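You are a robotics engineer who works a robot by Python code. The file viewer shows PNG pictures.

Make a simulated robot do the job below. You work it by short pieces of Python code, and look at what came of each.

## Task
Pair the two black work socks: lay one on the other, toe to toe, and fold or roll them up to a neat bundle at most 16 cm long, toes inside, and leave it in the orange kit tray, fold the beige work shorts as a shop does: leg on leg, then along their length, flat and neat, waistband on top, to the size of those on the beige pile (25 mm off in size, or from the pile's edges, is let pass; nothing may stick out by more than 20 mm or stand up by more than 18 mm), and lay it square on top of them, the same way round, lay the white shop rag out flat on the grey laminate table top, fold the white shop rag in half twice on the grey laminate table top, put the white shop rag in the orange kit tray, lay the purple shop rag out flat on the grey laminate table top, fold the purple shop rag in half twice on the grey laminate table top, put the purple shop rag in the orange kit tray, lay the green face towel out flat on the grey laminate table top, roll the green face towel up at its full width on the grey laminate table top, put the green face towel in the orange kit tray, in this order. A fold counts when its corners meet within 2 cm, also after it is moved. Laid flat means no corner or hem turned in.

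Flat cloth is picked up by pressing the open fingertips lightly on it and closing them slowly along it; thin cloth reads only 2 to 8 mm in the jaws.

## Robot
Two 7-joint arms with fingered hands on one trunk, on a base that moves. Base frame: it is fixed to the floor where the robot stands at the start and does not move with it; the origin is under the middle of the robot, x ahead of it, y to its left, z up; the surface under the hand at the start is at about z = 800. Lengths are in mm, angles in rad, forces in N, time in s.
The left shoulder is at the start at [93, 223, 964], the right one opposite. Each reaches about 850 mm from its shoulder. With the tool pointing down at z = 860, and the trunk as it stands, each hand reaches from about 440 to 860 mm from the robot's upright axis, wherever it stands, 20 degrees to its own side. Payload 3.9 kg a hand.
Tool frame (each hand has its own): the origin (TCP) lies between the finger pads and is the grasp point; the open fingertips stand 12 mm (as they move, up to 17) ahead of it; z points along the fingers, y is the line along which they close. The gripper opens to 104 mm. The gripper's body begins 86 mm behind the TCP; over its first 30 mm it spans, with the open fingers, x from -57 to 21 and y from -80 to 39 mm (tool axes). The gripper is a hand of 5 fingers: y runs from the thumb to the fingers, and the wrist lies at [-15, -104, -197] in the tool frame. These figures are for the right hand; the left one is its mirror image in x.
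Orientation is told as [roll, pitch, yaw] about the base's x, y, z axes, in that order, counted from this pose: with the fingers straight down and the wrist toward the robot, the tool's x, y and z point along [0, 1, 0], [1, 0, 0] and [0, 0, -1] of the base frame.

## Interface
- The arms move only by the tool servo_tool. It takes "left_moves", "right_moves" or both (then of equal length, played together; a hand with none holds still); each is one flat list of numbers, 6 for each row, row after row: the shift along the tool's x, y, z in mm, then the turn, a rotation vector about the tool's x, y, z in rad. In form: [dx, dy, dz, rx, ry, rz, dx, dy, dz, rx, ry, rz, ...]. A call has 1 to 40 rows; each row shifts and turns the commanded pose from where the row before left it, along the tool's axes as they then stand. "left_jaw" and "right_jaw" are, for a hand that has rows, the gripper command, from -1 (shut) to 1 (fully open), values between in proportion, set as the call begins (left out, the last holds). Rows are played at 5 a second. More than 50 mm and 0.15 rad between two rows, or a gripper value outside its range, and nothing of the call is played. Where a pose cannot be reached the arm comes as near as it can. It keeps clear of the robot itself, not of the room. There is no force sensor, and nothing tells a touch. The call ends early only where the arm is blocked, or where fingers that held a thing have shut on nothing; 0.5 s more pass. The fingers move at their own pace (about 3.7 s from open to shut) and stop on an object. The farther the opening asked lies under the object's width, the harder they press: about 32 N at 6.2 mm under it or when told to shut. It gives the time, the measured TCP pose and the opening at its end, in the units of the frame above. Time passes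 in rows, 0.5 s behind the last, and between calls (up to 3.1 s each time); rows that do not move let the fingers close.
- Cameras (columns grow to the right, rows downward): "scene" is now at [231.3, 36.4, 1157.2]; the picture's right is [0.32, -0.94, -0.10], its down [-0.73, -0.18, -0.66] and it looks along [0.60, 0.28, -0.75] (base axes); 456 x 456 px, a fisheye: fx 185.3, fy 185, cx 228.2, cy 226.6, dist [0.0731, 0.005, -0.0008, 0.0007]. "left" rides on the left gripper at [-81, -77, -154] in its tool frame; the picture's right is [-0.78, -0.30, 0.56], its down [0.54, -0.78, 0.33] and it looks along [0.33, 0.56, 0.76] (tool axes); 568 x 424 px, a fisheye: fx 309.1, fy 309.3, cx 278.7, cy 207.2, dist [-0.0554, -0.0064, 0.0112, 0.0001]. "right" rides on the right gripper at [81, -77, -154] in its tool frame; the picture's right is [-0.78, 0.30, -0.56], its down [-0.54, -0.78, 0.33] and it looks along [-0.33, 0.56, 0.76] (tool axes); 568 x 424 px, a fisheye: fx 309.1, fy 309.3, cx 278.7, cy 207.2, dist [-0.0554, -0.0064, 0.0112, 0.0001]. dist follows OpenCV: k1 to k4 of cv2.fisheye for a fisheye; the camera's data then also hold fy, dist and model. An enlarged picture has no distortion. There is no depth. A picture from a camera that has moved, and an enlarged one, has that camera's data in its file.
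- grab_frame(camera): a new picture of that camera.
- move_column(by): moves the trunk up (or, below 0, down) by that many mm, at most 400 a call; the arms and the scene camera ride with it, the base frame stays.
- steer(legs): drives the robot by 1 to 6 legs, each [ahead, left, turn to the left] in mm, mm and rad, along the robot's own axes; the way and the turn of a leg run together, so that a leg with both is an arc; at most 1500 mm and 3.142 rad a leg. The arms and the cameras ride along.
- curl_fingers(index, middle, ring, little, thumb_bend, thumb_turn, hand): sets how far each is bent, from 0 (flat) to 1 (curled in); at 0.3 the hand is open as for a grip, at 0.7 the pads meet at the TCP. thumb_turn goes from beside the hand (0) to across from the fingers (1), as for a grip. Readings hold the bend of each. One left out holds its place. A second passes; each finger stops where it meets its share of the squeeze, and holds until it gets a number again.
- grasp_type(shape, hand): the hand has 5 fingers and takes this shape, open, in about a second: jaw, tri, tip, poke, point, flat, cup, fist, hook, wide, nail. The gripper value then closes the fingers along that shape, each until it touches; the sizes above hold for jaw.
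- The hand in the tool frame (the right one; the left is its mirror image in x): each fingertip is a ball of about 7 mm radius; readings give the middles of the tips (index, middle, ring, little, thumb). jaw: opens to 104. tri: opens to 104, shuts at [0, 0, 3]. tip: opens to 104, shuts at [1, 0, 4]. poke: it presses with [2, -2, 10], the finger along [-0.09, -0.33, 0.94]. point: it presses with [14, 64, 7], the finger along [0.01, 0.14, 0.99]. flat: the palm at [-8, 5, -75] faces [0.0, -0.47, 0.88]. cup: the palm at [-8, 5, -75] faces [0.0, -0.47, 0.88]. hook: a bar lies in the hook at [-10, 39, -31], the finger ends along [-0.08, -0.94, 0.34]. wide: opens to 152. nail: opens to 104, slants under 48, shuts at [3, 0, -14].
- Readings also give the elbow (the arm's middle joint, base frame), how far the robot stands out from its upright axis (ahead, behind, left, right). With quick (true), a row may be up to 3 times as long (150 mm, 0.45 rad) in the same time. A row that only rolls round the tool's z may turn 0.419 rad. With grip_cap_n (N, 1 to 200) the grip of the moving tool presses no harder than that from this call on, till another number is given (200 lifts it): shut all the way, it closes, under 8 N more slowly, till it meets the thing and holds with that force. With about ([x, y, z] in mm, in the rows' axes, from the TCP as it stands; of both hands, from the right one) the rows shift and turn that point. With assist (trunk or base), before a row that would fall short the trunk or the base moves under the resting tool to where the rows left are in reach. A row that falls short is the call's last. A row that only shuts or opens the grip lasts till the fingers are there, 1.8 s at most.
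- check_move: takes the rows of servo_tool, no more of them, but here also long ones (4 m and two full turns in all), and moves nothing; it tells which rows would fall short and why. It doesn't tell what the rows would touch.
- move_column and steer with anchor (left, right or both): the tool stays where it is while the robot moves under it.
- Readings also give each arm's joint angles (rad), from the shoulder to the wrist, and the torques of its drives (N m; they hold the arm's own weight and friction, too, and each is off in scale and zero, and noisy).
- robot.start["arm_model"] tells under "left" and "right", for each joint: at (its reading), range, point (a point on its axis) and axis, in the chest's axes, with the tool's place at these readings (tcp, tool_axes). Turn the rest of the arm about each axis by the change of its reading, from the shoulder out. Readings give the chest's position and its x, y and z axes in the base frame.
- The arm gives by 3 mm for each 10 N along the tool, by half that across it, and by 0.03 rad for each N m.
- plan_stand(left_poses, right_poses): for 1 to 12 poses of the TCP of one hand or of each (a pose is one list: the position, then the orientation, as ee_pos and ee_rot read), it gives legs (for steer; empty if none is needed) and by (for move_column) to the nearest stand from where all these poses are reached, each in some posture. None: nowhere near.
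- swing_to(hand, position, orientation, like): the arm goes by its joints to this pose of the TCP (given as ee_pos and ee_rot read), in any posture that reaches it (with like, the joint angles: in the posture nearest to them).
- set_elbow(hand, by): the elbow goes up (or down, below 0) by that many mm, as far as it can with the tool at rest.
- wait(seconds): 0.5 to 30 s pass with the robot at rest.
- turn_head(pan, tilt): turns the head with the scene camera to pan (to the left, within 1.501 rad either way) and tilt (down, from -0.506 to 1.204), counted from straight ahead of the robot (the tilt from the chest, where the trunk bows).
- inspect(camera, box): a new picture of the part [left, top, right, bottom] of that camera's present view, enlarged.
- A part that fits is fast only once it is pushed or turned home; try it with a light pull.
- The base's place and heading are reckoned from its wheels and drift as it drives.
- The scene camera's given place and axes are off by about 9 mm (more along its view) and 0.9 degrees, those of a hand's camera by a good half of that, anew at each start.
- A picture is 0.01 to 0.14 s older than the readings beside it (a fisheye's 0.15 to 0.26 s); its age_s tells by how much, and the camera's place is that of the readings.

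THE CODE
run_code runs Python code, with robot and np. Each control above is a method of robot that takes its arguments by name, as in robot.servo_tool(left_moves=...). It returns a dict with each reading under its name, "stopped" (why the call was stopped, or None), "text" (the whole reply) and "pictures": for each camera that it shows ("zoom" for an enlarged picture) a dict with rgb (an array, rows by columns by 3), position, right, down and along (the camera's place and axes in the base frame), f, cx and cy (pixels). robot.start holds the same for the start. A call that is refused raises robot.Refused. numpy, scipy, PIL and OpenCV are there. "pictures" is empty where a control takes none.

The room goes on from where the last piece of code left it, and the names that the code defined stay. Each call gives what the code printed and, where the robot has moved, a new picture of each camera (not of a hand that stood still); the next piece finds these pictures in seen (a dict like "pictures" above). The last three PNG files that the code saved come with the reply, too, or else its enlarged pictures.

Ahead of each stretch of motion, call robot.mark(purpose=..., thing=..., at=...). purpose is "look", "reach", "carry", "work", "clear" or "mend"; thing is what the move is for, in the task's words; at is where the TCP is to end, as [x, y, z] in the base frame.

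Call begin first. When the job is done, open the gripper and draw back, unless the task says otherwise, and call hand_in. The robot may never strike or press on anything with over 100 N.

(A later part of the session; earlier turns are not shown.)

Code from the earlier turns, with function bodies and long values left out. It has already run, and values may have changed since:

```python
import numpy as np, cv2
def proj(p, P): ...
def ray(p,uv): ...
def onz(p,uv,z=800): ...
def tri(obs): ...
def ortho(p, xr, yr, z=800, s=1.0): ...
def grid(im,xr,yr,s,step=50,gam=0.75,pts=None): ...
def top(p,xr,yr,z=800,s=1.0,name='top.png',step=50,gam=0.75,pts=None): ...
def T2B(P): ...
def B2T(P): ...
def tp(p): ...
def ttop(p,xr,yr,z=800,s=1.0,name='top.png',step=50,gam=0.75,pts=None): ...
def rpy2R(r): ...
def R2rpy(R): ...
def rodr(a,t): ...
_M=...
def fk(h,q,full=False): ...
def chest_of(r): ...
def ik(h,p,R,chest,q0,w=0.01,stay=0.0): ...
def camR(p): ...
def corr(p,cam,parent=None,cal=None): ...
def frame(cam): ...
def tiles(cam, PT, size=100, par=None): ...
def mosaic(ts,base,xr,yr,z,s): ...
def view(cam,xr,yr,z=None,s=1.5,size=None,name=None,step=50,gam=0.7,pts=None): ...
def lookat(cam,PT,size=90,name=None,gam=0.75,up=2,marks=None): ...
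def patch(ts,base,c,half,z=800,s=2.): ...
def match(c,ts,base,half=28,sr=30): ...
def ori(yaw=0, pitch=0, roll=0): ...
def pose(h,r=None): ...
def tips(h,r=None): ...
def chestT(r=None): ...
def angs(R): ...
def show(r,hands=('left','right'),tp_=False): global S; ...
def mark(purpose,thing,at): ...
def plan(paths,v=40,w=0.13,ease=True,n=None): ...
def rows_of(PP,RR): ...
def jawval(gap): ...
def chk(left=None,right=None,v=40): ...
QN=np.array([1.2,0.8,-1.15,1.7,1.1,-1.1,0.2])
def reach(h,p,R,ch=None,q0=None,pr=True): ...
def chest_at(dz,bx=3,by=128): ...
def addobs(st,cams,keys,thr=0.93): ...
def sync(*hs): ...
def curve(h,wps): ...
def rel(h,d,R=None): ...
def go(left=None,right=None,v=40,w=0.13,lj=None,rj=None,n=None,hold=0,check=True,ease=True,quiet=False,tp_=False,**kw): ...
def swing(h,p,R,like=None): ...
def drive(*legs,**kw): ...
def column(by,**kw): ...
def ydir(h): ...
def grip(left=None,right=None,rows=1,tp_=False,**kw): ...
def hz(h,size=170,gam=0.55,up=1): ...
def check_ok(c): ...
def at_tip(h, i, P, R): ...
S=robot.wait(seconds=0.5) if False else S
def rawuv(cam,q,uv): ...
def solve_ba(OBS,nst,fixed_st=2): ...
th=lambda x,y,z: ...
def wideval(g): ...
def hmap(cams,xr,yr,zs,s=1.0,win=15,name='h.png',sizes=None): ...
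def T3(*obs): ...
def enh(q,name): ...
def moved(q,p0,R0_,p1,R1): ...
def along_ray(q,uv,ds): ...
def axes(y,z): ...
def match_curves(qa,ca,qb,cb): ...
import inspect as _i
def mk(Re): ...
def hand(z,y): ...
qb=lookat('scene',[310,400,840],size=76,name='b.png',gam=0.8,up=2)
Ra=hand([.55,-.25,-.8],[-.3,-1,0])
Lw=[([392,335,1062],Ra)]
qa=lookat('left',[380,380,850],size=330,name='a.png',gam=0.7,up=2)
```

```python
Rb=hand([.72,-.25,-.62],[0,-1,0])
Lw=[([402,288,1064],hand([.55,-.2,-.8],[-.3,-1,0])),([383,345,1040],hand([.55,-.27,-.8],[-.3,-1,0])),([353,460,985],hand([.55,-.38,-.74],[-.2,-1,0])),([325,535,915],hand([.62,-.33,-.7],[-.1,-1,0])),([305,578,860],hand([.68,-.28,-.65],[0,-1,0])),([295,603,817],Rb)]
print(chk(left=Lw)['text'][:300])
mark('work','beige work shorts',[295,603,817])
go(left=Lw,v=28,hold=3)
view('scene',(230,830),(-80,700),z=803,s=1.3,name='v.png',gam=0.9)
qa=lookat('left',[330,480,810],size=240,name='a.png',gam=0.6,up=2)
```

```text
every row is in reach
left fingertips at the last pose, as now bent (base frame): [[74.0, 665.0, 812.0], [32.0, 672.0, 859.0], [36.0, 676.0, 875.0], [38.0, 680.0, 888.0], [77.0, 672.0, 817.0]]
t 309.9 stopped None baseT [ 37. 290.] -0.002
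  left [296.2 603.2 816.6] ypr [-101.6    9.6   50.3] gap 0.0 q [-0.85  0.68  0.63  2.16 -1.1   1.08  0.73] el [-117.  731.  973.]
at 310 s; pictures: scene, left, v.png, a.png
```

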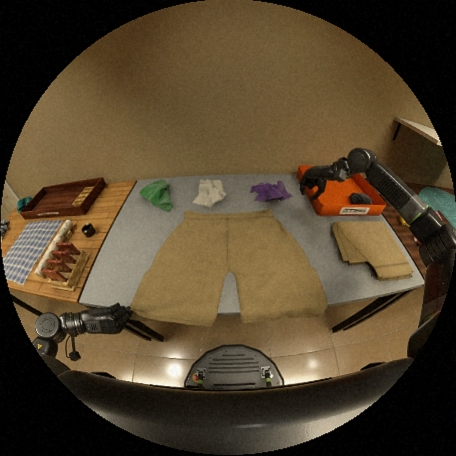

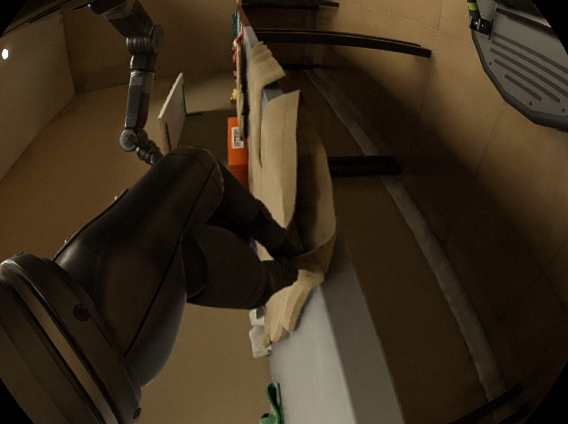

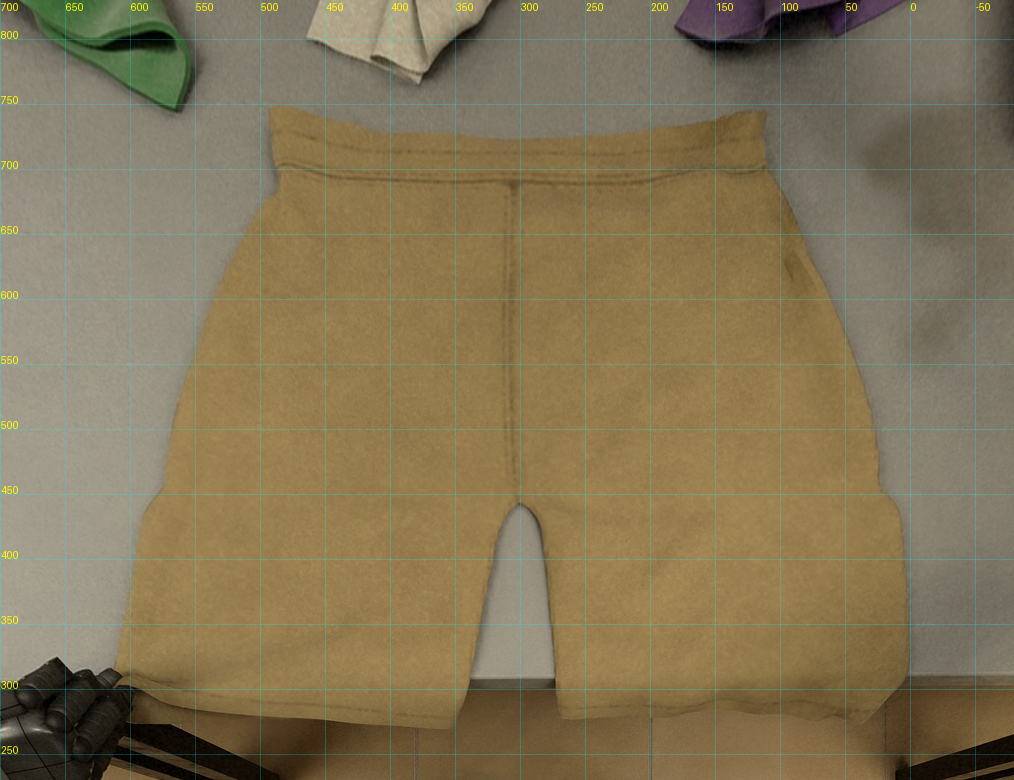

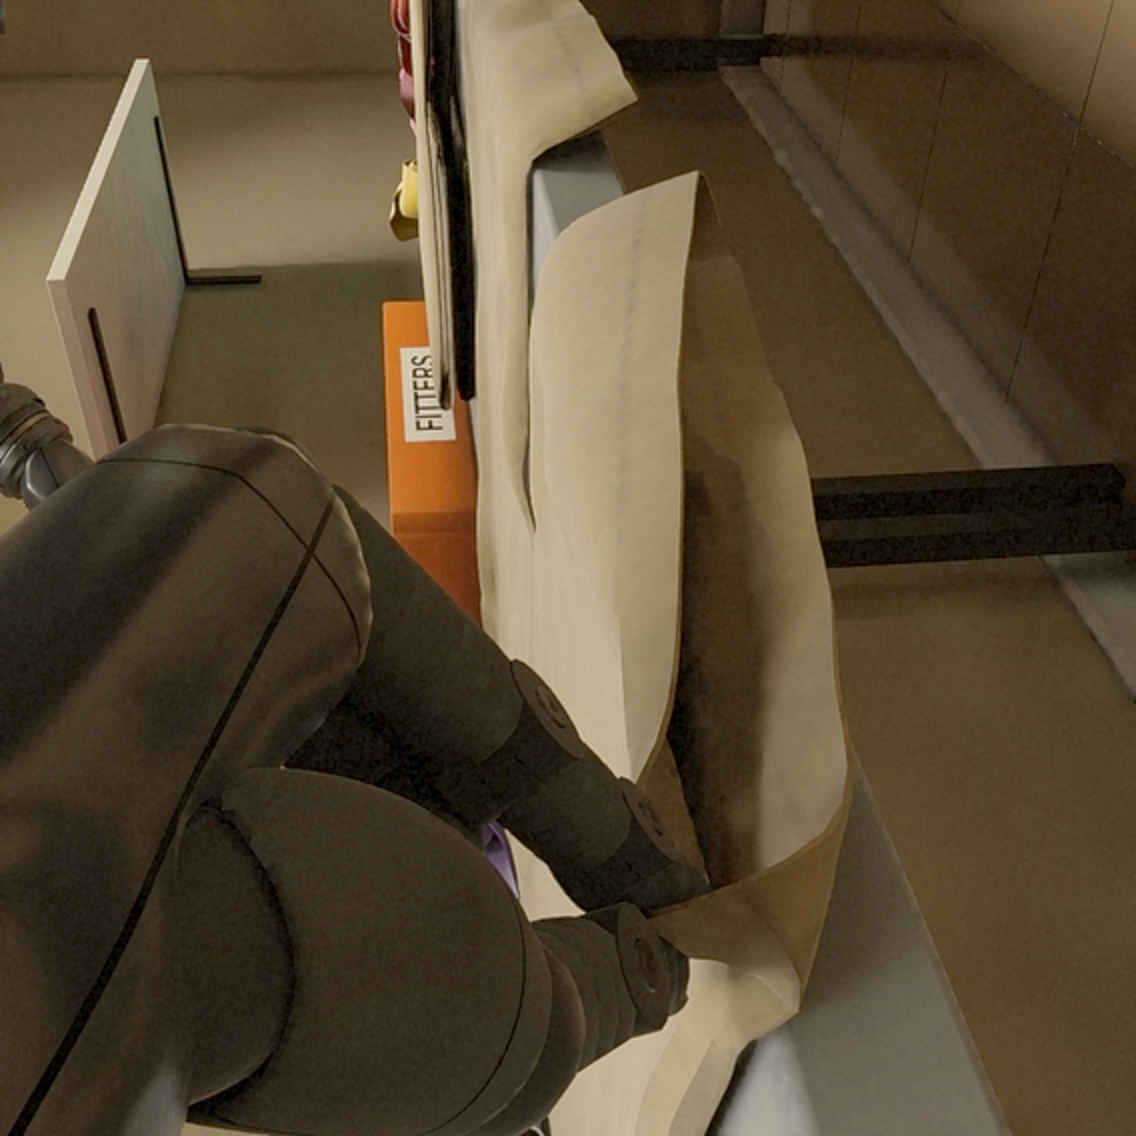

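```python
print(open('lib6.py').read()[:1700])
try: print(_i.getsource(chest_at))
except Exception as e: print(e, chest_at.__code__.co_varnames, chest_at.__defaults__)
print(chestT()); print(chest_at(150,37,290)); print(chest_at(0,37,290))
print(_M['left']['rg'].round(2)); print(_M['right']['rg'].round(2))
```

```text
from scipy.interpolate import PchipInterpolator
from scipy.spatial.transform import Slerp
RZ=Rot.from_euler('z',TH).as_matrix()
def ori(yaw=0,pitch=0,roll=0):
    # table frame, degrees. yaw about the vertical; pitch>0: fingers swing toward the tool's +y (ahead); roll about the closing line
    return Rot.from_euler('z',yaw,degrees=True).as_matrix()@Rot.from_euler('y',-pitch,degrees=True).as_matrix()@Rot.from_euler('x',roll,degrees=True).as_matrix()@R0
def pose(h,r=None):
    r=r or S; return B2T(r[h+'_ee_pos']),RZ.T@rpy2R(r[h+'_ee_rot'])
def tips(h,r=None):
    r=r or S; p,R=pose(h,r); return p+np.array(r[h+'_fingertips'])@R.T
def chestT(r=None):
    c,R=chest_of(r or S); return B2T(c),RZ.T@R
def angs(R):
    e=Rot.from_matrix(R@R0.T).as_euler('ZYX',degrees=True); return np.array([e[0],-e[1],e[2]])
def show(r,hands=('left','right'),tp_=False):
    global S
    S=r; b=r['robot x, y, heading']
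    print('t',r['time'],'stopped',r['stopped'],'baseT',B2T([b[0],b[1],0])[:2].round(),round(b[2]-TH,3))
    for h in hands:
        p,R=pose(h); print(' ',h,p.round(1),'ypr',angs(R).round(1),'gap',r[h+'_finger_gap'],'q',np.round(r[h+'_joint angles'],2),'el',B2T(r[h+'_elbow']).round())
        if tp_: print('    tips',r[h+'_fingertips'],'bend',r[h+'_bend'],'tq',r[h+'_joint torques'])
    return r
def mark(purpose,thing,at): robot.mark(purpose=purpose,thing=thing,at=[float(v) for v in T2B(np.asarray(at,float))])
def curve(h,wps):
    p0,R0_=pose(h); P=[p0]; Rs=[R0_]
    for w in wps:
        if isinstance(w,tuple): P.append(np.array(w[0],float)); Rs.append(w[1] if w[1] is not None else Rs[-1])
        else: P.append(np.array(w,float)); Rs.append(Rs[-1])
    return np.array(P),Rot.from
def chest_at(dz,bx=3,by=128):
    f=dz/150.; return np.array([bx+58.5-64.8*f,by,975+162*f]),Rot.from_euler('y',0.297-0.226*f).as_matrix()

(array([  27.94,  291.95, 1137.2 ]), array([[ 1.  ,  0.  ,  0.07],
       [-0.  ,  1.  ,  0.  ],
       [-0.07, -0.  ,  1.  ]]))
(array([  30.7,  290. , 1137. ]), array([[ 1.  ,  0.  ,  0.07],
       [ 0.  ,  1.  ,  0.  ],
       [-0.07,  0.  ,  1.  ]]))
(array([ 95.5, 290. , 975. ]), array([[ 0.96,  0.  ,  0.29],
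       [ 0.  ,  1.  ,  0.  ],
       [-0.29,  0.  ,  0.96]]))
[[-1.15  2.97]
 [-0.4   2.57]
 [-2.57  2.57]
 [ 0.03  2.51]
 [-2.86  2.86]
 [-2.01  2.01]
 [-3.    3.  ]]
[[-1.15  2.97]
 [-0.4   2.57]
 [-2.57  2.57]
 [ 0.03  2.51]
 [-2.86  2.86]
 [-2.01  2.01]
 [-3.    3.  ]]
at 310 s; pictures: none, as the robot has not moved
```

```python
def marg(h,q):
    rg=_M[h]['rg']; return np.minimum(q-rg[:,0],rg[:,1]-q).min()
for bx,by in [(105,370),(105,330),(70,370)]:
    ch=chest_at(150,bx,by); print('base',bx,by)
    for nm,h,p,cands in [('L0','left',[728,120,811],[(-90,0,-25),(-90,0,25),(-70,0,-20),(-70,0,20),(-45,0,0),(-45,0,20),(-45,0,-20)]),
                      ('L1','left',[728,486,825],[(-90,30,0),(-80,35,20),(-80,35,-20),(-60,30,0)]),
                      ('R0','right',[332,13,811],[(90,0,0),(90,0,-20),(90,0,20),(70,0,0)]),
                      ('R1','right',[332,593,825],[(90,0,0),(90,-15,0),(110,0,0),(110,-15,0),(135,-15,0),(110,-15,20),(110,-15,-20),(90,-20,-25),(90,-20,25)])]:
        out=[]
        for c in cands:
            q,e1,e2,el=ik(h,p,ori(*c),ch,QN); out.append(f'{c}:e{e1:.0f}/m{marg(h,q):.2f}')
        print('  ',nm,' '.join(out))
print(ori(-90,0,20)[:,2].round(2),ori(90,0,20)[:,2].round(2))
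```

```text
base 105 370
   L0 (-90, 0, -25):e107/m0.03 (-90, 0, 25):e23/m0.03 (-70, 0, -20):e71/m0.03 (-70, 0, 20):e28/m0.03 (-45, 0, 0):e35/m0.03 (-45, 0, 20):e40/m0.03 (-45, 0, -20):e40/m0.03
   L1 (-90, 30, 0):e6/m0.11 (-80, 35, 20):e0/m0.81 (-80, 35, -20):e33/m0.10 (-60, 30, 0):e0/m0.84
   R0 (90, 0, 0):e0/m0.38 (90, 0, -20):e0/m0.25 (90, 0, 20):e0/m0.58 (70, 0, 0):e0/m0.30
   R1 (90, 0, 0):e0/m0.30 (90, -15, 0):e0/m0.13 (110, 0, 0):e0/m0.29 (110, -15, 0):e0/m0.12 (135, -15, 0):e0/m0.08 (110, -15, 20):e0/m0.08 (110, -15, -20):e0/m0.14 (90, -20, -25):e3/m0.03 (90, -20, 25):e0/m0.14
base 105 330
   L0 (-90, 0, -25):e94/m0.03 (-90, 0, 25):e3/m0.03 (-70, 0, -20):e57/m0.03 (-70, 0, 20):e5/m0.03 (-45, 0, 0):e14/m0.03 (-45, 0, 20):e17/m0.03 (-45, 0, -20):e24/m0.03
   L1 (-90, 30, 0):e10/m0.10 (-80, 35, 20):e0/m0.79 (-80, 35, -20):e38/m0.09 (-60, 30, 0):e0/m0.87
   R0 (90, 0, 0):e0/m0.28 (90, 0, -20):e0/m0.15 (90, 0, 20):e0/m0.49 (70, 0, 0):e0/m0.19
   R1 (90, 0, 0):e0/m0.18 (90, -15, 0):e3/m0.03 (110, 0, 0):e0/m0.17 (110, -15, 0):e7/m0.03 (135, -15, 0):e16/m0.03 (110, -15, 20):e16/m0.03 (110, -15, -20):e0/m0.03 (90, -20, -25):e27/m0.03 (90, -20, 25):e5/m0.03
base 70 370
   L0 (-90, 0, -25):e127/m0.03 (-90, 0, 25):e44/m0.03 (-70, 0, -20):e92/m0.03 (-70, 0, 20):e46/m0.03 (-45, 0, 0):e54/m0.03 (-45, 0, 20):e56/m0.03 (-45, 0, -20):e61/m0.03
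   L1 (-90, 30, 0):e28/m0.10 (-80, 35, 20):e0/m0.69 (-80, 35, -20):e54/m0.09 (-60, 30, 0):e0/m0.76
   R0 (90, 0, 0):e0/m0.47 (90, 0, -20):e0/m0.32 (90, 0, 20):e0/m0.63 (70, 0, 0):e0/m0.37
   R1 (90, 0, 0):e0/m0.32 (90, -15, 0):e0/m0.15 (110, 0, 0):e0/m0.30 (110, -15, 0):e0/m0.14 (135, -15, 0):e0/m0.09 (110, -15, 20):e0/m0.07 (110, -15, -20):e0/m0.17 (90, -20, -25):e0/m0.04 (90, -20, 25):e0/m0.13
[ 0.34  0.   -0.94] [-0.34  0.   -0.94]
at 310 s; pictures: none, as the robot has not moved
```

```python
def lerp(a,b,t): return np.array(a,float)*(1-t)+np.array(b,float)*t
def scanfold(ch,L0o,L1o,R0o,R1o,pr=True):
    qL=QN.copy(); qR=QN.copy(); o=[]
    for t in np.linspace(0,1,7):
        s=np.pi*t
        pl=[728,303-183*np.cos(s),811+140*np.sin(s)+12*t]; pr_=[332,303-290*np.cos(s),811+215*np.sin(s)+12*t]
        qL,eL,_,elL=ik('left',pl,ori(*lerp(L0o,L1o,t)),ch,qL,stay=0.003); qR,eR,_,elR=ik('right',pr_,ori(*lerp(R0o,R1o,t)),ch,qR,stay=0.003)
        o.append(f'[{eL:.0f}/{marg("left",qL):.2f} {eR:.0f}/{marg("right",qR):.2f}]')
    print(' '.join(o)); return qL,qR,elL,elR
for dz,bx,by in [(150,105,350),(150,105,365),(110,90,360),(110,105,360)]:
    ch=chest_at(dz,bx,by); print(dz,bx,by)
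    for R0o,R1o in [((90,0,20),(95,-10,10)),((90,0,25),(110,-10,25))]:
        r_=scanfold(ch,(-80,0,35),(-80,35,20),R0o,R1o)
    print(np.round(r_[1],2),r_[2].round(),r_[3].round())
```

```text
150 105 350
[0/0.03 0/0.53] [0/0.25 0/0.31] [0/0.51 0/0.16] [0/0.77 0/0.21] [0/0.94 0/0.47] [0/0.93 0/0.27] [0/0.80 0/0.14]
[0/0.03 0/0.59] [0/0.25 0/0.39] [0/0.51 0/0.26] [0/0.77 0/0.35] [0/0.94 0/0.56] [0/0.93 0/0.22] [0/0.80 0/0.05]
[ 1.24 -0.35 -1.55  1.18  1.7  -1.27 -0.3 ] [340. 693. 907.] [ 415.  256. 1018.]
150 105 365
[10/0.03 0/0.56] [0/0.19 0/0.35] [0/0.47 0/0.17] [0/0.73 0/0.20] [0/0.92 0/0.43] [0/0.92 0/0.32] [0/0.79 0/0.19]
[10/0.03 0/0.62] [0/0.19 0/0.42] [0/0.47 0/0.27] [0/0.73 0/0.34] [0/0.92 0/0.60] [0/0.92 0/0.26] [0/0.79 0/0.10]
[ 1.24 -0.3  -1.55  1.25  1.7  -1.26 -0.28] [341. 704. 906.] [ 421.  256. 1016.]
110 90 360
[0/0.04 0/0.49] [0/0.23 0/0.33] [0/0.49 0/0.21] [0/0.75 0/0.26] [0/0.94 0/0.48] [0/0.96 0/0.30] [0/0.85 0/0.17]
[0/0.04 0/0.54] [0/0.23 0/0.39] [0/0.49 0/0.30] [0/0.75 0/0.39] [0/0.94 0/0.57] [0/0.96 0/0.24] [0/0.85 0/0.09]
[ 1.42 -0.31 -1.53  1.28  1.79 -1.27 -0.22] [346. 717. 874.] [ 433.  255. 1004.]
110 105 360
[0/0.08 0/0.45] [0/0.26 0/0.28] [0/0.51 0/0.16] [0/0.77 0/0.21] [0/0.96 0/0.44] [0/1.01 0/0.29] [0/0.88 0/0.16]
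[0/0.08 0/0.50] [0/0.26 0/0.35] [0/0.51 0/0.25] [0/0.77 0/0.34] [0/0.96 0/0.57] [0/1.01 0/0.24] [0/0.88 0/0.09]
[ 1.41 -0.31 -1.54  1.33  1.77 -1.25 -0.18] [348. 726. 868.] [ 447.  255. 1002.]
at 310 s; pictures: none, as the robot has not moved
```

```python
mark('clear','beige work shorts',[262,630,960])
grip(left=jawval(24),rows=5)
RR0=ori(90,0,20)
go(left=[([266,612,842],None),([262,630,960],hand([.6,-.25,-.75],[0,-1,0]))],right=[([480,-10,955],ori(62,3,8)),([264,-45,925],RR0)],v=45)
mark('reach','beige work shorts',[332,13,925])
drive([68,58,0])
robot.wait(seconds=0.5)
view('scene',(230,830),(-80,700),z=803,s=1.3,name='v.png',gam=0.9)
```

```text
t 312.2 stopped None baseT [ 37. 290.] -0.002
  left [296.1 603.2 816.5] ypr [-101.5    9.6   50.3] gap 23.8 q [-0.85  0.68  0.63  2.16 -1.1   1.08  0.73] el [-118.  731.  973.]
t 315.7 stopped None baseT [ 37. 290.] -0.002
  left [262.9 630.5 958.7] ypr [-99.5  11.2  39.9] gap 23.8 q [-0.81  0.73  1.18  2.32 -0.94  1.45  1.33] el [-105.  747.  981.]
  right [265.2 -44.9 924.2] ypr [90.  -0.2 19.9] gap 23.6 q [ 1.16  1.64 -1.21  2.07  2.26 -1.47 -1.09] el [  69. -259. 1143.]
t 317.5 stopped None baseT [107. 352.] -0.003
  left [330.8 688.9 959.4] ypr [-99.6  11.2  39.9] gap 23.8 q [-0.81  0.73  1.18  2.32 -0.93  1.45  1.33] el [-36. 806. 981.]
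  right [333.1  13.8 924.3] ypr [90.  -0.2 19.8] gap 23.6 q [ 1.16  1.64 -1.21  2.07  2.26 -1.47 -1.09] el [ 137. -201. 1143.]
at 318 s; pictures: scene, right, left, v.png
```

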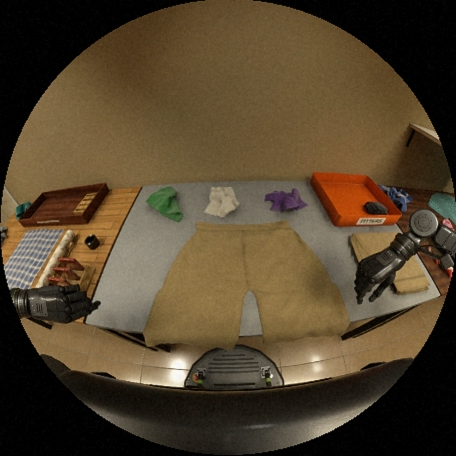

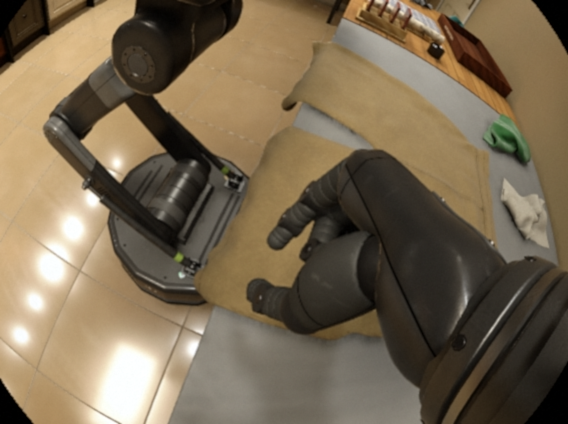

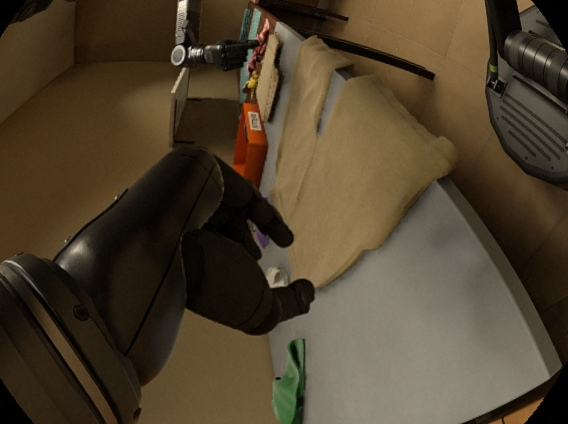

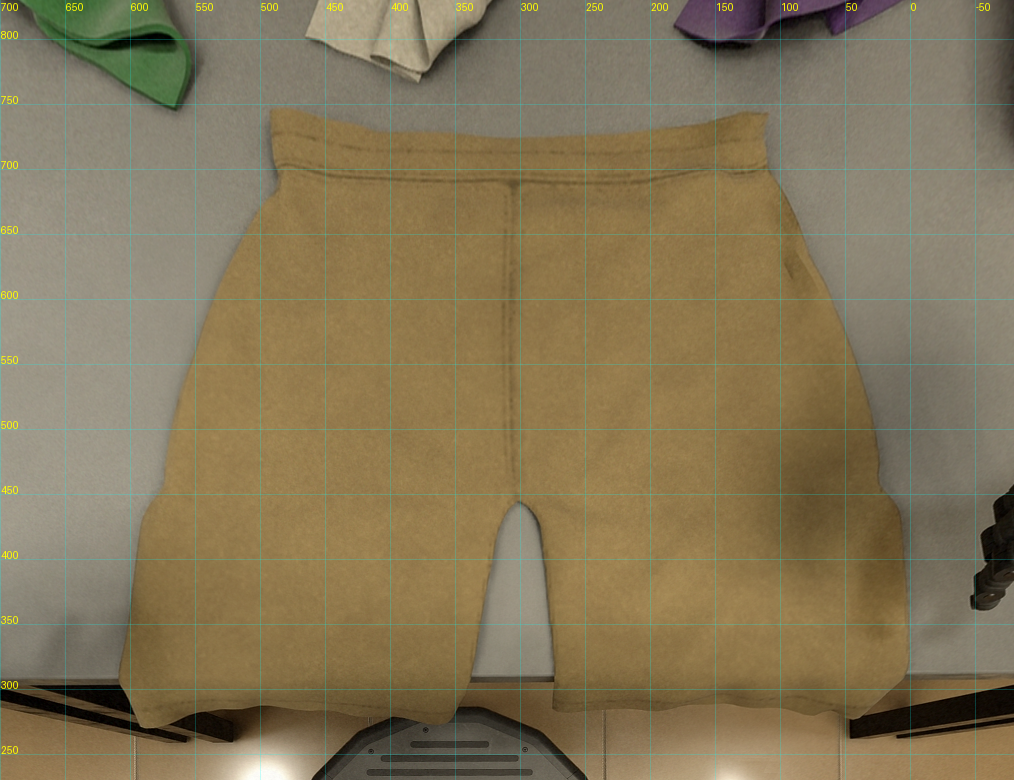

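```python
def simswing(h,q1,n=9):
    q0=np.array(S[h+'_joint angles']); cp,cR=chestT()
    for t in np.linspace(0,1,n):
        P,Q,pts,axs=fk(h,q0*(1-t)+q1*t,True); W=lambda p:(cR@p+cp).round()
        print(round(t,2),'tcp',W(P),'el',W(pts[3]),'wr',W(pts[5]))
RL0=ori(-80,0,40)
q1=reach('left',[690,170,930],ori(-75,5,30))[0]; simswing('left',q1)
reach('left',[728,120,811],RL0); reach('left',[728,486,825],ori(-80,35,20));
```

```text
left [690 170 930] [-75.   5.  30.] q [ 1.45 -0.03 -1.42  1.21  0.88 -0.88 -0.09] err 0.0 0.0 el [ 455.  540. 1079.]
0.0 tcp [329. 687. 961.] el [-40. 804. 981.] wr [ 238.  838. 1099.]
0.12 tcp [ 413.  665. 1010.] el [  2. 778. 917.] wr [ 278.  843. 1025.]
0.25 tcp [ 499.  667. 1047.] el [ 66. 749. 868.] wr [348. 808. 963.]
0.38 tcp [ 596.  643. 1055.] el [145. 716. 842.] wr [434. 736. 933.]
0.5 tcp [ 691.  552. 1050.] el [231. 681. 842.] wr [513. 635. 942.]
0.62 tcp [ 745.  401. 1044.] el [313. 645. 871.] wr [566. 520. 982.]
0.75 tcp [ 738.  248. 1022.] el [382. 609. 925.] wr [ 585.  410. 1030.]
0.88 tcp [703. 160. 974.] el [430. 574. 996.] wr [ 581.  321. 1070.]
1.0 tcp [690. 170. 930.] el [ 455.  540. 1079.] wr [ 576.  263. 1099.]
left [728 120 811] [-80.   0.  40.] q [ 1.26 -0.36 -1.45  0.6   0.74 -0.56 -0.42] err 0.1 0.0 el [ 412.  438. 1026.]
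left [728 486 825] [-80.  35.  20.] q [ 0.73  0.36 -0.29  1.09  1.67 -1.09 -1.59] err 0.0 0.0 el [339. 683. 906.]
at 318 s; pictures: none, as the robot has not moved
```

```python
mark('reach','beige work shorts',[690,170,930])
Lw=[([520,470,1020],ori(-85,25,40))]
print(chk(left=Lw)['text'][:200])
go(left=Lw,v=48)
simswing('left',q1)
```

```text
every row is in reach
left fingertips at the last pose, as now bent (base frame): [[339.0, 604.0, 1025.0], [298.0, 630.0, 1056.0], [301.0, 641.0, 1070.0], [302.0, 649.0, 1080.0], [323.0, 636.0, 1009.0
t 321.4 stopped None baseT [107. 352.] -0.003
  left [ 520.8  470.7 1019.8] ypr [-85.   24.9  40.2] gap 23.8 q [ 0.45  0.75 -0.16  2.42 -1.96  1.06  2.51] el [245. 794. 918.]
0.0 tcp [ 520.  470. 1021.] el [244. 792. 920.] wr [ 390.  620. 1123.]
0.12 tcp [ 518.  391. 1069.] el [281. 765. 915.] wr [ 436.  595. 1112.]
0.25 tcp [ 529.  341. 1128.] el [317. 735. 919.] wr [ 477.  557. 1105.]
0.38 tcp [ 566.  305. 1172.] el [353. 705. 930.] wr [ 511.  509. 1100.]
0.5 tcp [ 622.  266. 1180.] el [385. 672. 950.] wr [ 536.  455. 1097.]
0.62 tcp [ 675.  218. 1144.] el [413. 639. 975.] wr [ 553.  399. 1096.]
0.75 tcp [ 706.  175. 1074.] el [ 435.  606. 1006.] wr [ 564.  347. 1095.]
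0.88 tcp [710. 157. 994.] el [ 449.  573. 1041.] wr [ 571.  300. 1095.]
1.0 tcp [691. 169. 929.] el [ 457.  540. 1079.] wr [ 578.  263. 1098.]
at 321 s; pictures: scene, left
```

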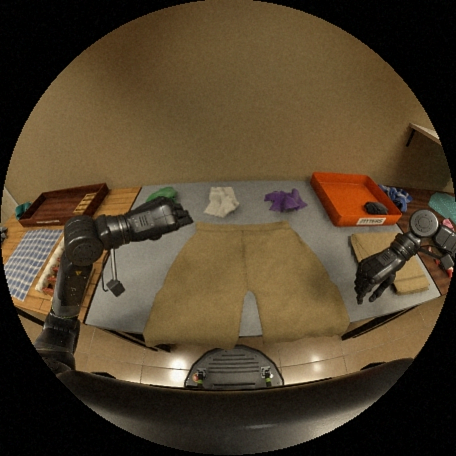

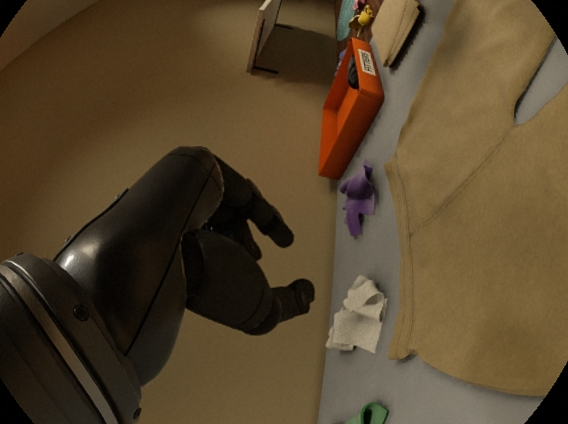

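```python
swing('left',[690,170,930],ori(-75,5,30),like=q1)
robot.wait(seconds=0.5)
view('left',(640,800),(40,220),z=804,s=4,name='a.png',gam=0.8,step=20)
view('right',(260,420),(-60,120),z=804,s=4,name='b.png',gam=0.8,step=20)
qa=lookat('left',[725,120,805],size=130,name='c.png',gam=0.7,up=1)
```

```text
t 326.5 stopped None baseT [107. 352.] -0.003
  left [689.8 169.9 929.8] ypr [-75.1   5.1  29.8] gap 23.8 q [ 1.47 -0.02 -1.45  1.24  0.89 -0.87 -0.06] el [ 459.  546. 1084.]
at 327 s; pictures: scene, left, a.png, b.png, c.png
```

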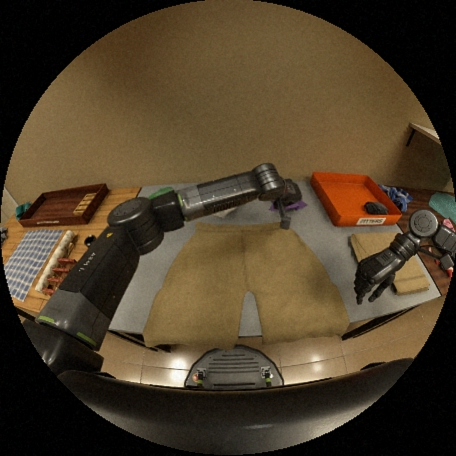

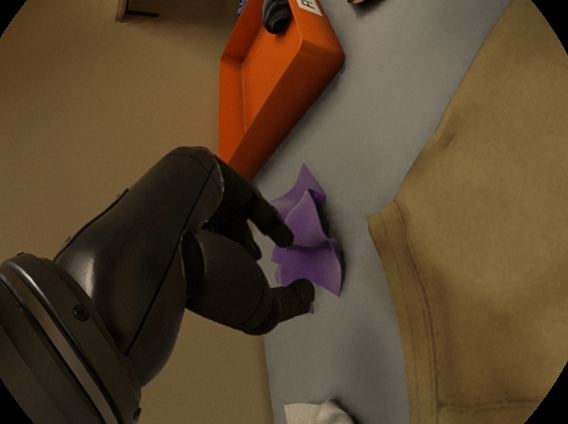

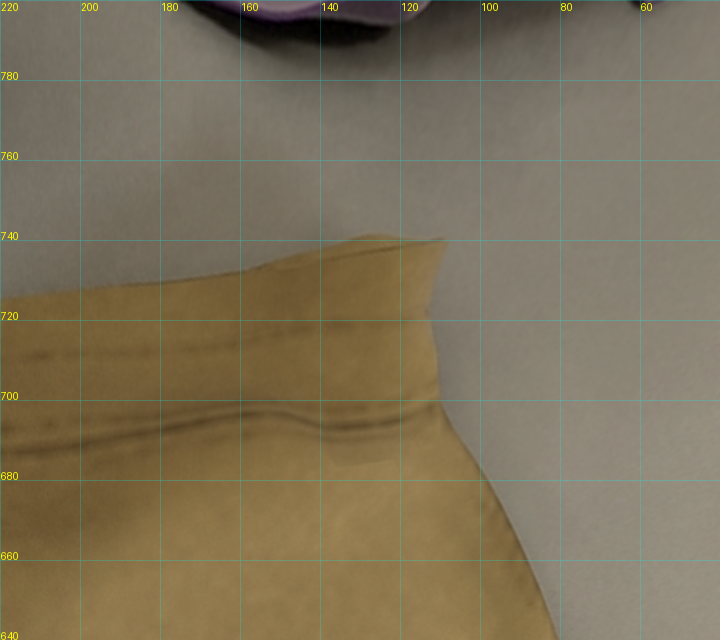

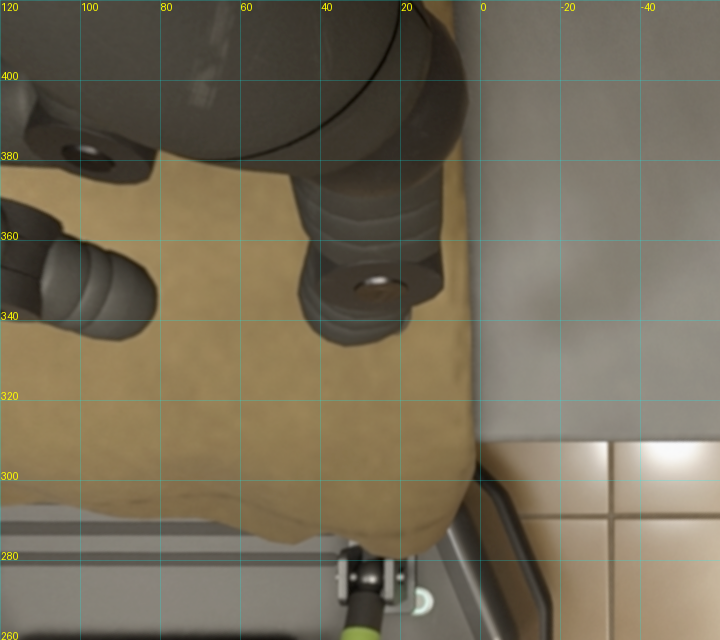

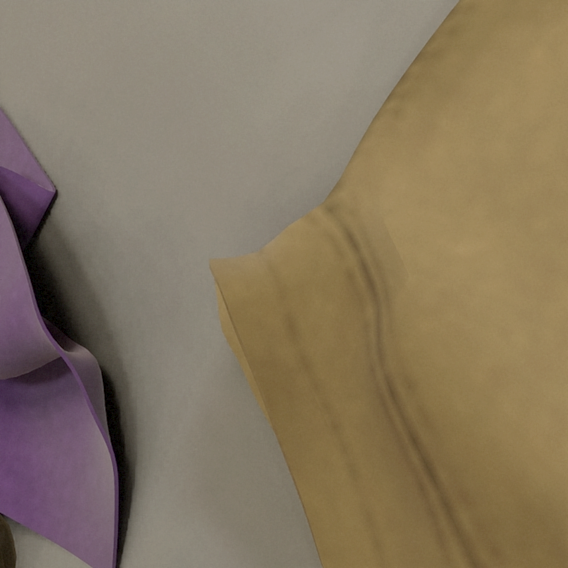

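```python
RL0=ori(-84,0,40); RR0=ori(90,0,20)
mark('reach','beige work shorts',[718,123,810])
go(left=[([716,124,840],RL0),([718,123,810],RL0)],right=[([331,13,842],RR0),([331,13,810.5],RR0)],v=30,lj=jawval(28),rj=jawval(26),hold=1,tp_=True)
mark('work','beige work shorts',[718,140,865])
grip(left=-1,right=-1,rows=1,grip_cap_n=22)
grip(left=-1,right=-1,rows=2)
go(left=[([718,138,865],ori(-84,4,38))],right=[([331,32,885],ori(90,0,20))],v=25,hold=2)
hz('left',size=260); hz('right',size=260)
```

```text
t 328.9 stopped None baseT [107. 352.] -0.003
  left [718.2 123.1 811.3] ypr [-83.8  -0.1  40.5] gap 27.9 q [ 1.32 -0.28 -1.62  0.75  0.83 -0.53 -0.32] el [ 430.  465. 1036.]
    tips [[0.2, 20.4, 4.9], [8.3, -3.6, -47.0], [24.7, -7.6, -54.6], [35.9, -8.4, -62.4], [0.4, -21.5, 3.2]] bend [0.58, 0.93, 0.95, 0.96, 0.59, 1.0] tq [14.38, -1.97, 3.15, 1.61, -0.09, 0.38, 0.21]
  right [333.1  12.9 812.9] ypr [90.   0.1 20.1] gap 26.9 q [ 0.97  1.54 -1.36  1.98  2.13 -1.23 -1.27] el [ 162. -199. 1120.]
    tips [[0.4, 19.4, 4.4], [-7.5, -3.6, -46.2], [-24.8, -6.8, -56.2], [-35.7, -7.8, -61.7], [0.2, -21.3, 2.7]] bend [0.61, 0.93, 0.95, 0.96, 0.6, 1.0] tq [2.78, 6.88, 1.13, 0.89, -0.29, 0.1, 0.0]
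    right stands off its aim by [ 2.1 -0.1  2.4]
t 331.4 stopped None baseT [107. 352.] -0.003
  left [717.8 122.9 811.9] ypr [-83.9  -0.1  40.2] gap 0.0 q [ 1.32 -0.28 -1.62  0.75  0.84 -0.54 -0.34] el [ 430.  465. 1036.]
  right [333.3  13.3 813.2] ypr [89.9  0.3 20.1] gap 0.6 q [ 0.97  1.54 -1.36  1.98  2.14 -1.23 -1.28] el [ 162. -199. 1120.]
t 332.1 stopped None baseT [107. 352.] -0.003
  left [717.8 122.9 811.9] ypr [-83.9  -0.1  40.2] gap 0.0 q [ 1.32 -0.28 -1.62  0.75  0.84 -0.54 -0.34] el [ 430.  465. 1037.]
  right [333.3  13.2 813.2] ypr [89.9  0.3 20. ] gap 0.0 q [ 0.97  1.54 -1.36  1.98  2.14 -1.23 -1.28] el [ 162. -199. 1120.]
t 334.2 stopped None baseT [107. 352.] -0.003
  left [718.3 138.4 864.6] ypr [-83.8   3.5  38. ] gap 0.0 q [ 1.4  -0.15 -1.57  0.96  0.9  -0.6  -0.28] el [ 449.  505. 1060.]
  right [331.5  32.9 884.8] ypr [90.  -0.  20.1] gap 0.0 q [ 1.06  1.6  -1.24  2.11  2.19 -1.34 -1.09] el [ 148. -201. 1135.]
at 334 s; pictures: scene, right, left, z_left.png, z_right.png
```

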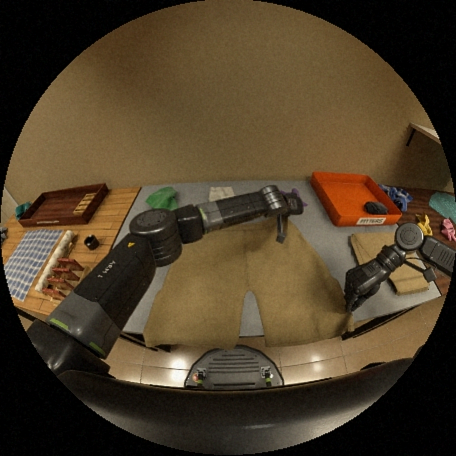

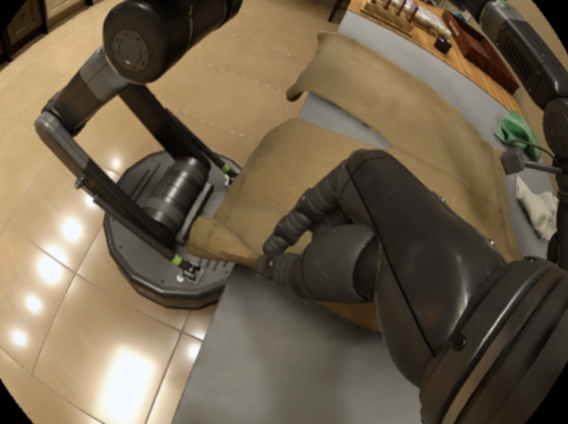

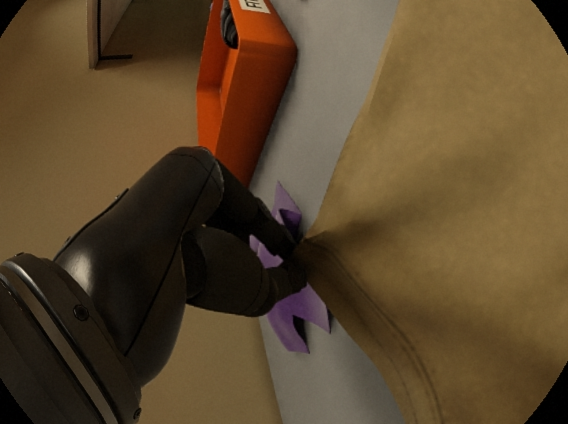

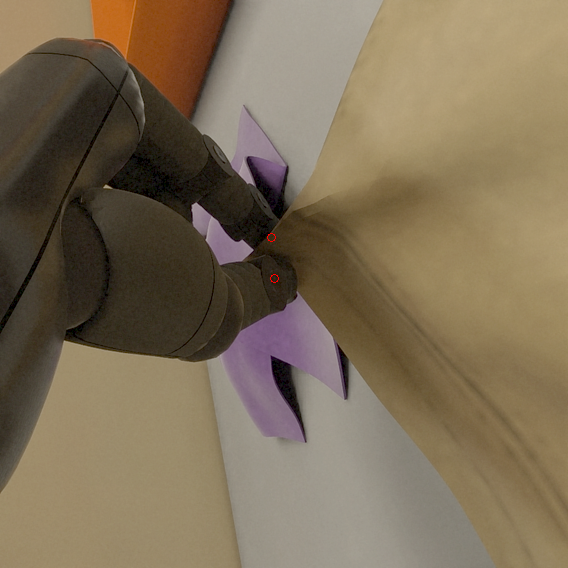

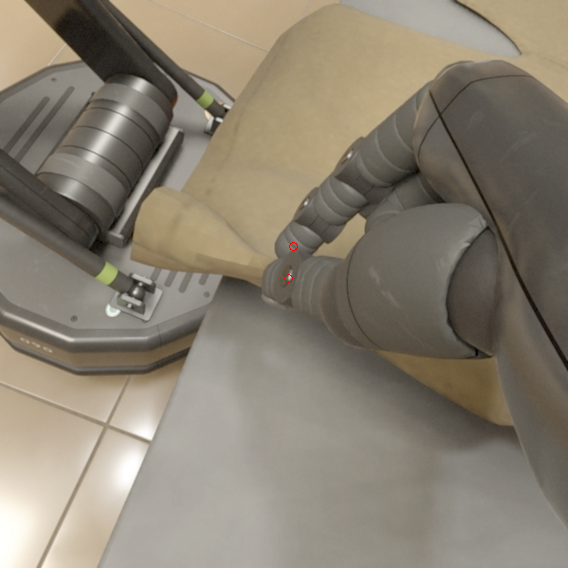

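```python
Lw=[];Rw=[]
for s,kl,kr in [(40,.92,.9),(65,.93,.92),(90,.96,.96),(115,.93,.93),(140,.93,.92),(168,.97,.97)]:
    a=np.radians(s); t=s/180
    Lw.append(([718,303-184*kl*np.cos(a),808+184*kl*np.sin(a)],ori(*lerp((-84,0,40),(-82,35,20),t))))
    Rw.append(([331,303-293*kr*np.cos(a),806+293*kr*np.sin(a)],ori(*lerp((90,0,22),(95,-10,12),t))))
print([w[0] for w in Rw][-1],[w[0] for w in Lw][-1])
print(chk(left=Lw,right=Rw)['text'][:400])
mark('work','beige work shorts',Rw[-1][0])
go(left=Lw,right=Rw,v=32,hold=3)
view('scene',(230,830),(150,700),z=806,s=1.5,name='v.png',gam=0.9)
```

```text
[331, np.float64(580.9993296045549), np.float64(865.0905816473154)] [718, np.float64(477.5797837789696), np.float64(845.1080785771537)]
every row is in reach
left fingertips at the last pose, as now bent (base frame): [[515.0, 688.0, 845.0], [484.0, 717.0, 893.0], [491.0, 731.0, 903.0], [497.0, 741.0, 909.0], [511.0, 702.0, 839.0]]
right fingertips at the last pose, as now bent (base frame): [[106.0, 669.0, 859.0], [128.0, 675.0, 920.0], [146.0, 681.0, 923.0], [157.0, 686.0, 926.0], [112.0, 658.0, 862.0]]
t 340.7 stopped None baseT [107. 352.] -0.003
  left [718.4 477.7 846.1] ypr [-81.9  32.4  21.5] gap 0.0 q [ 0.95  0.67 -0.95  1.25  2.17 -0.73 -1.6 ] el [350. 763. 974.]
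  right [331.4 581.8 864.5] ypr [94.6 -9.1 12.8] gap 0.0 q [ 1.45 -0.2  -1.62  1.6   1.5  -1.05  0.22] el [ 447.  213. 1074.]
at 341 s; pictures: scene, right, left, v.png
```

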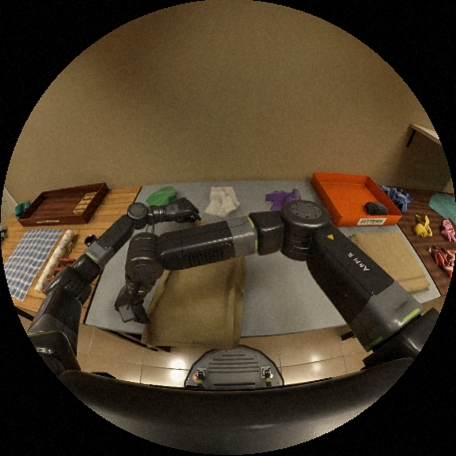

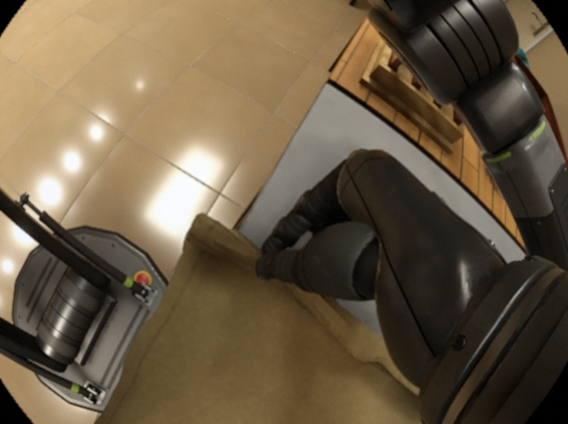

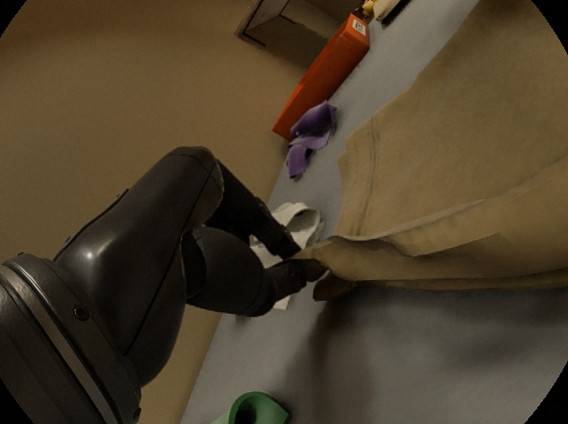

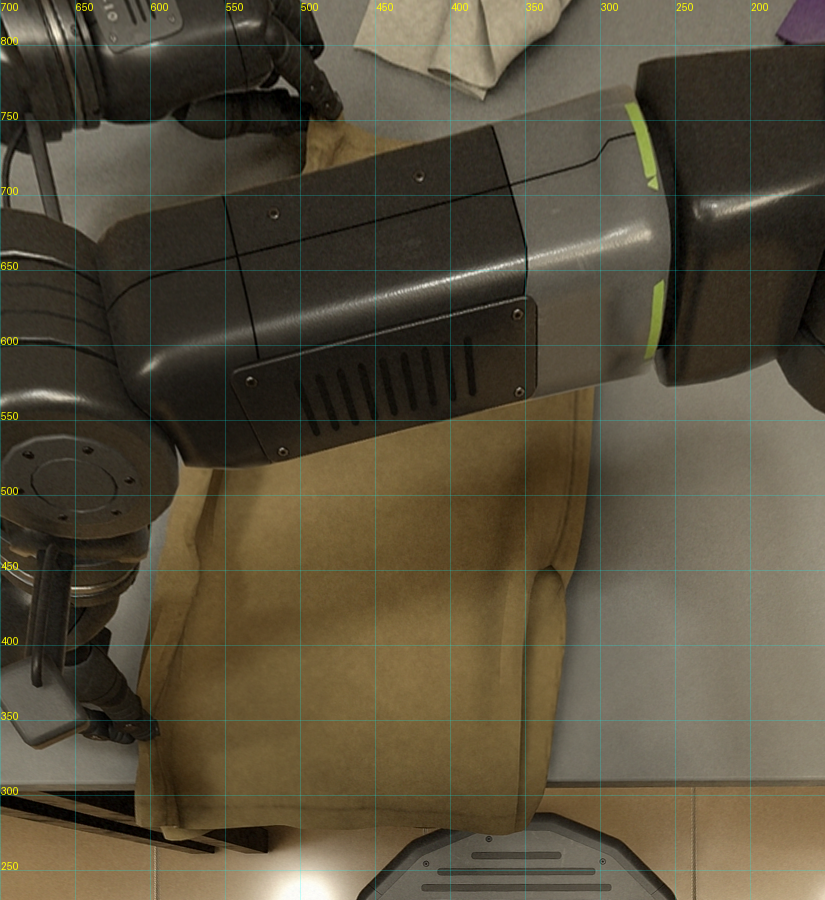

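```python
qa=lookat('left',[600,520,830],size=300,name='a.png',gam=0.6,up=2)
qb=lookat('right',[380,570,840],size=300,name='b.png',gam=0.6,up=2)
qc=lookat('scene',[400,450,820],size=130,name='c.png',gam=0.7,up=2)
```

```text
at 341 s; pictures: a.png, b.png, c.png
```

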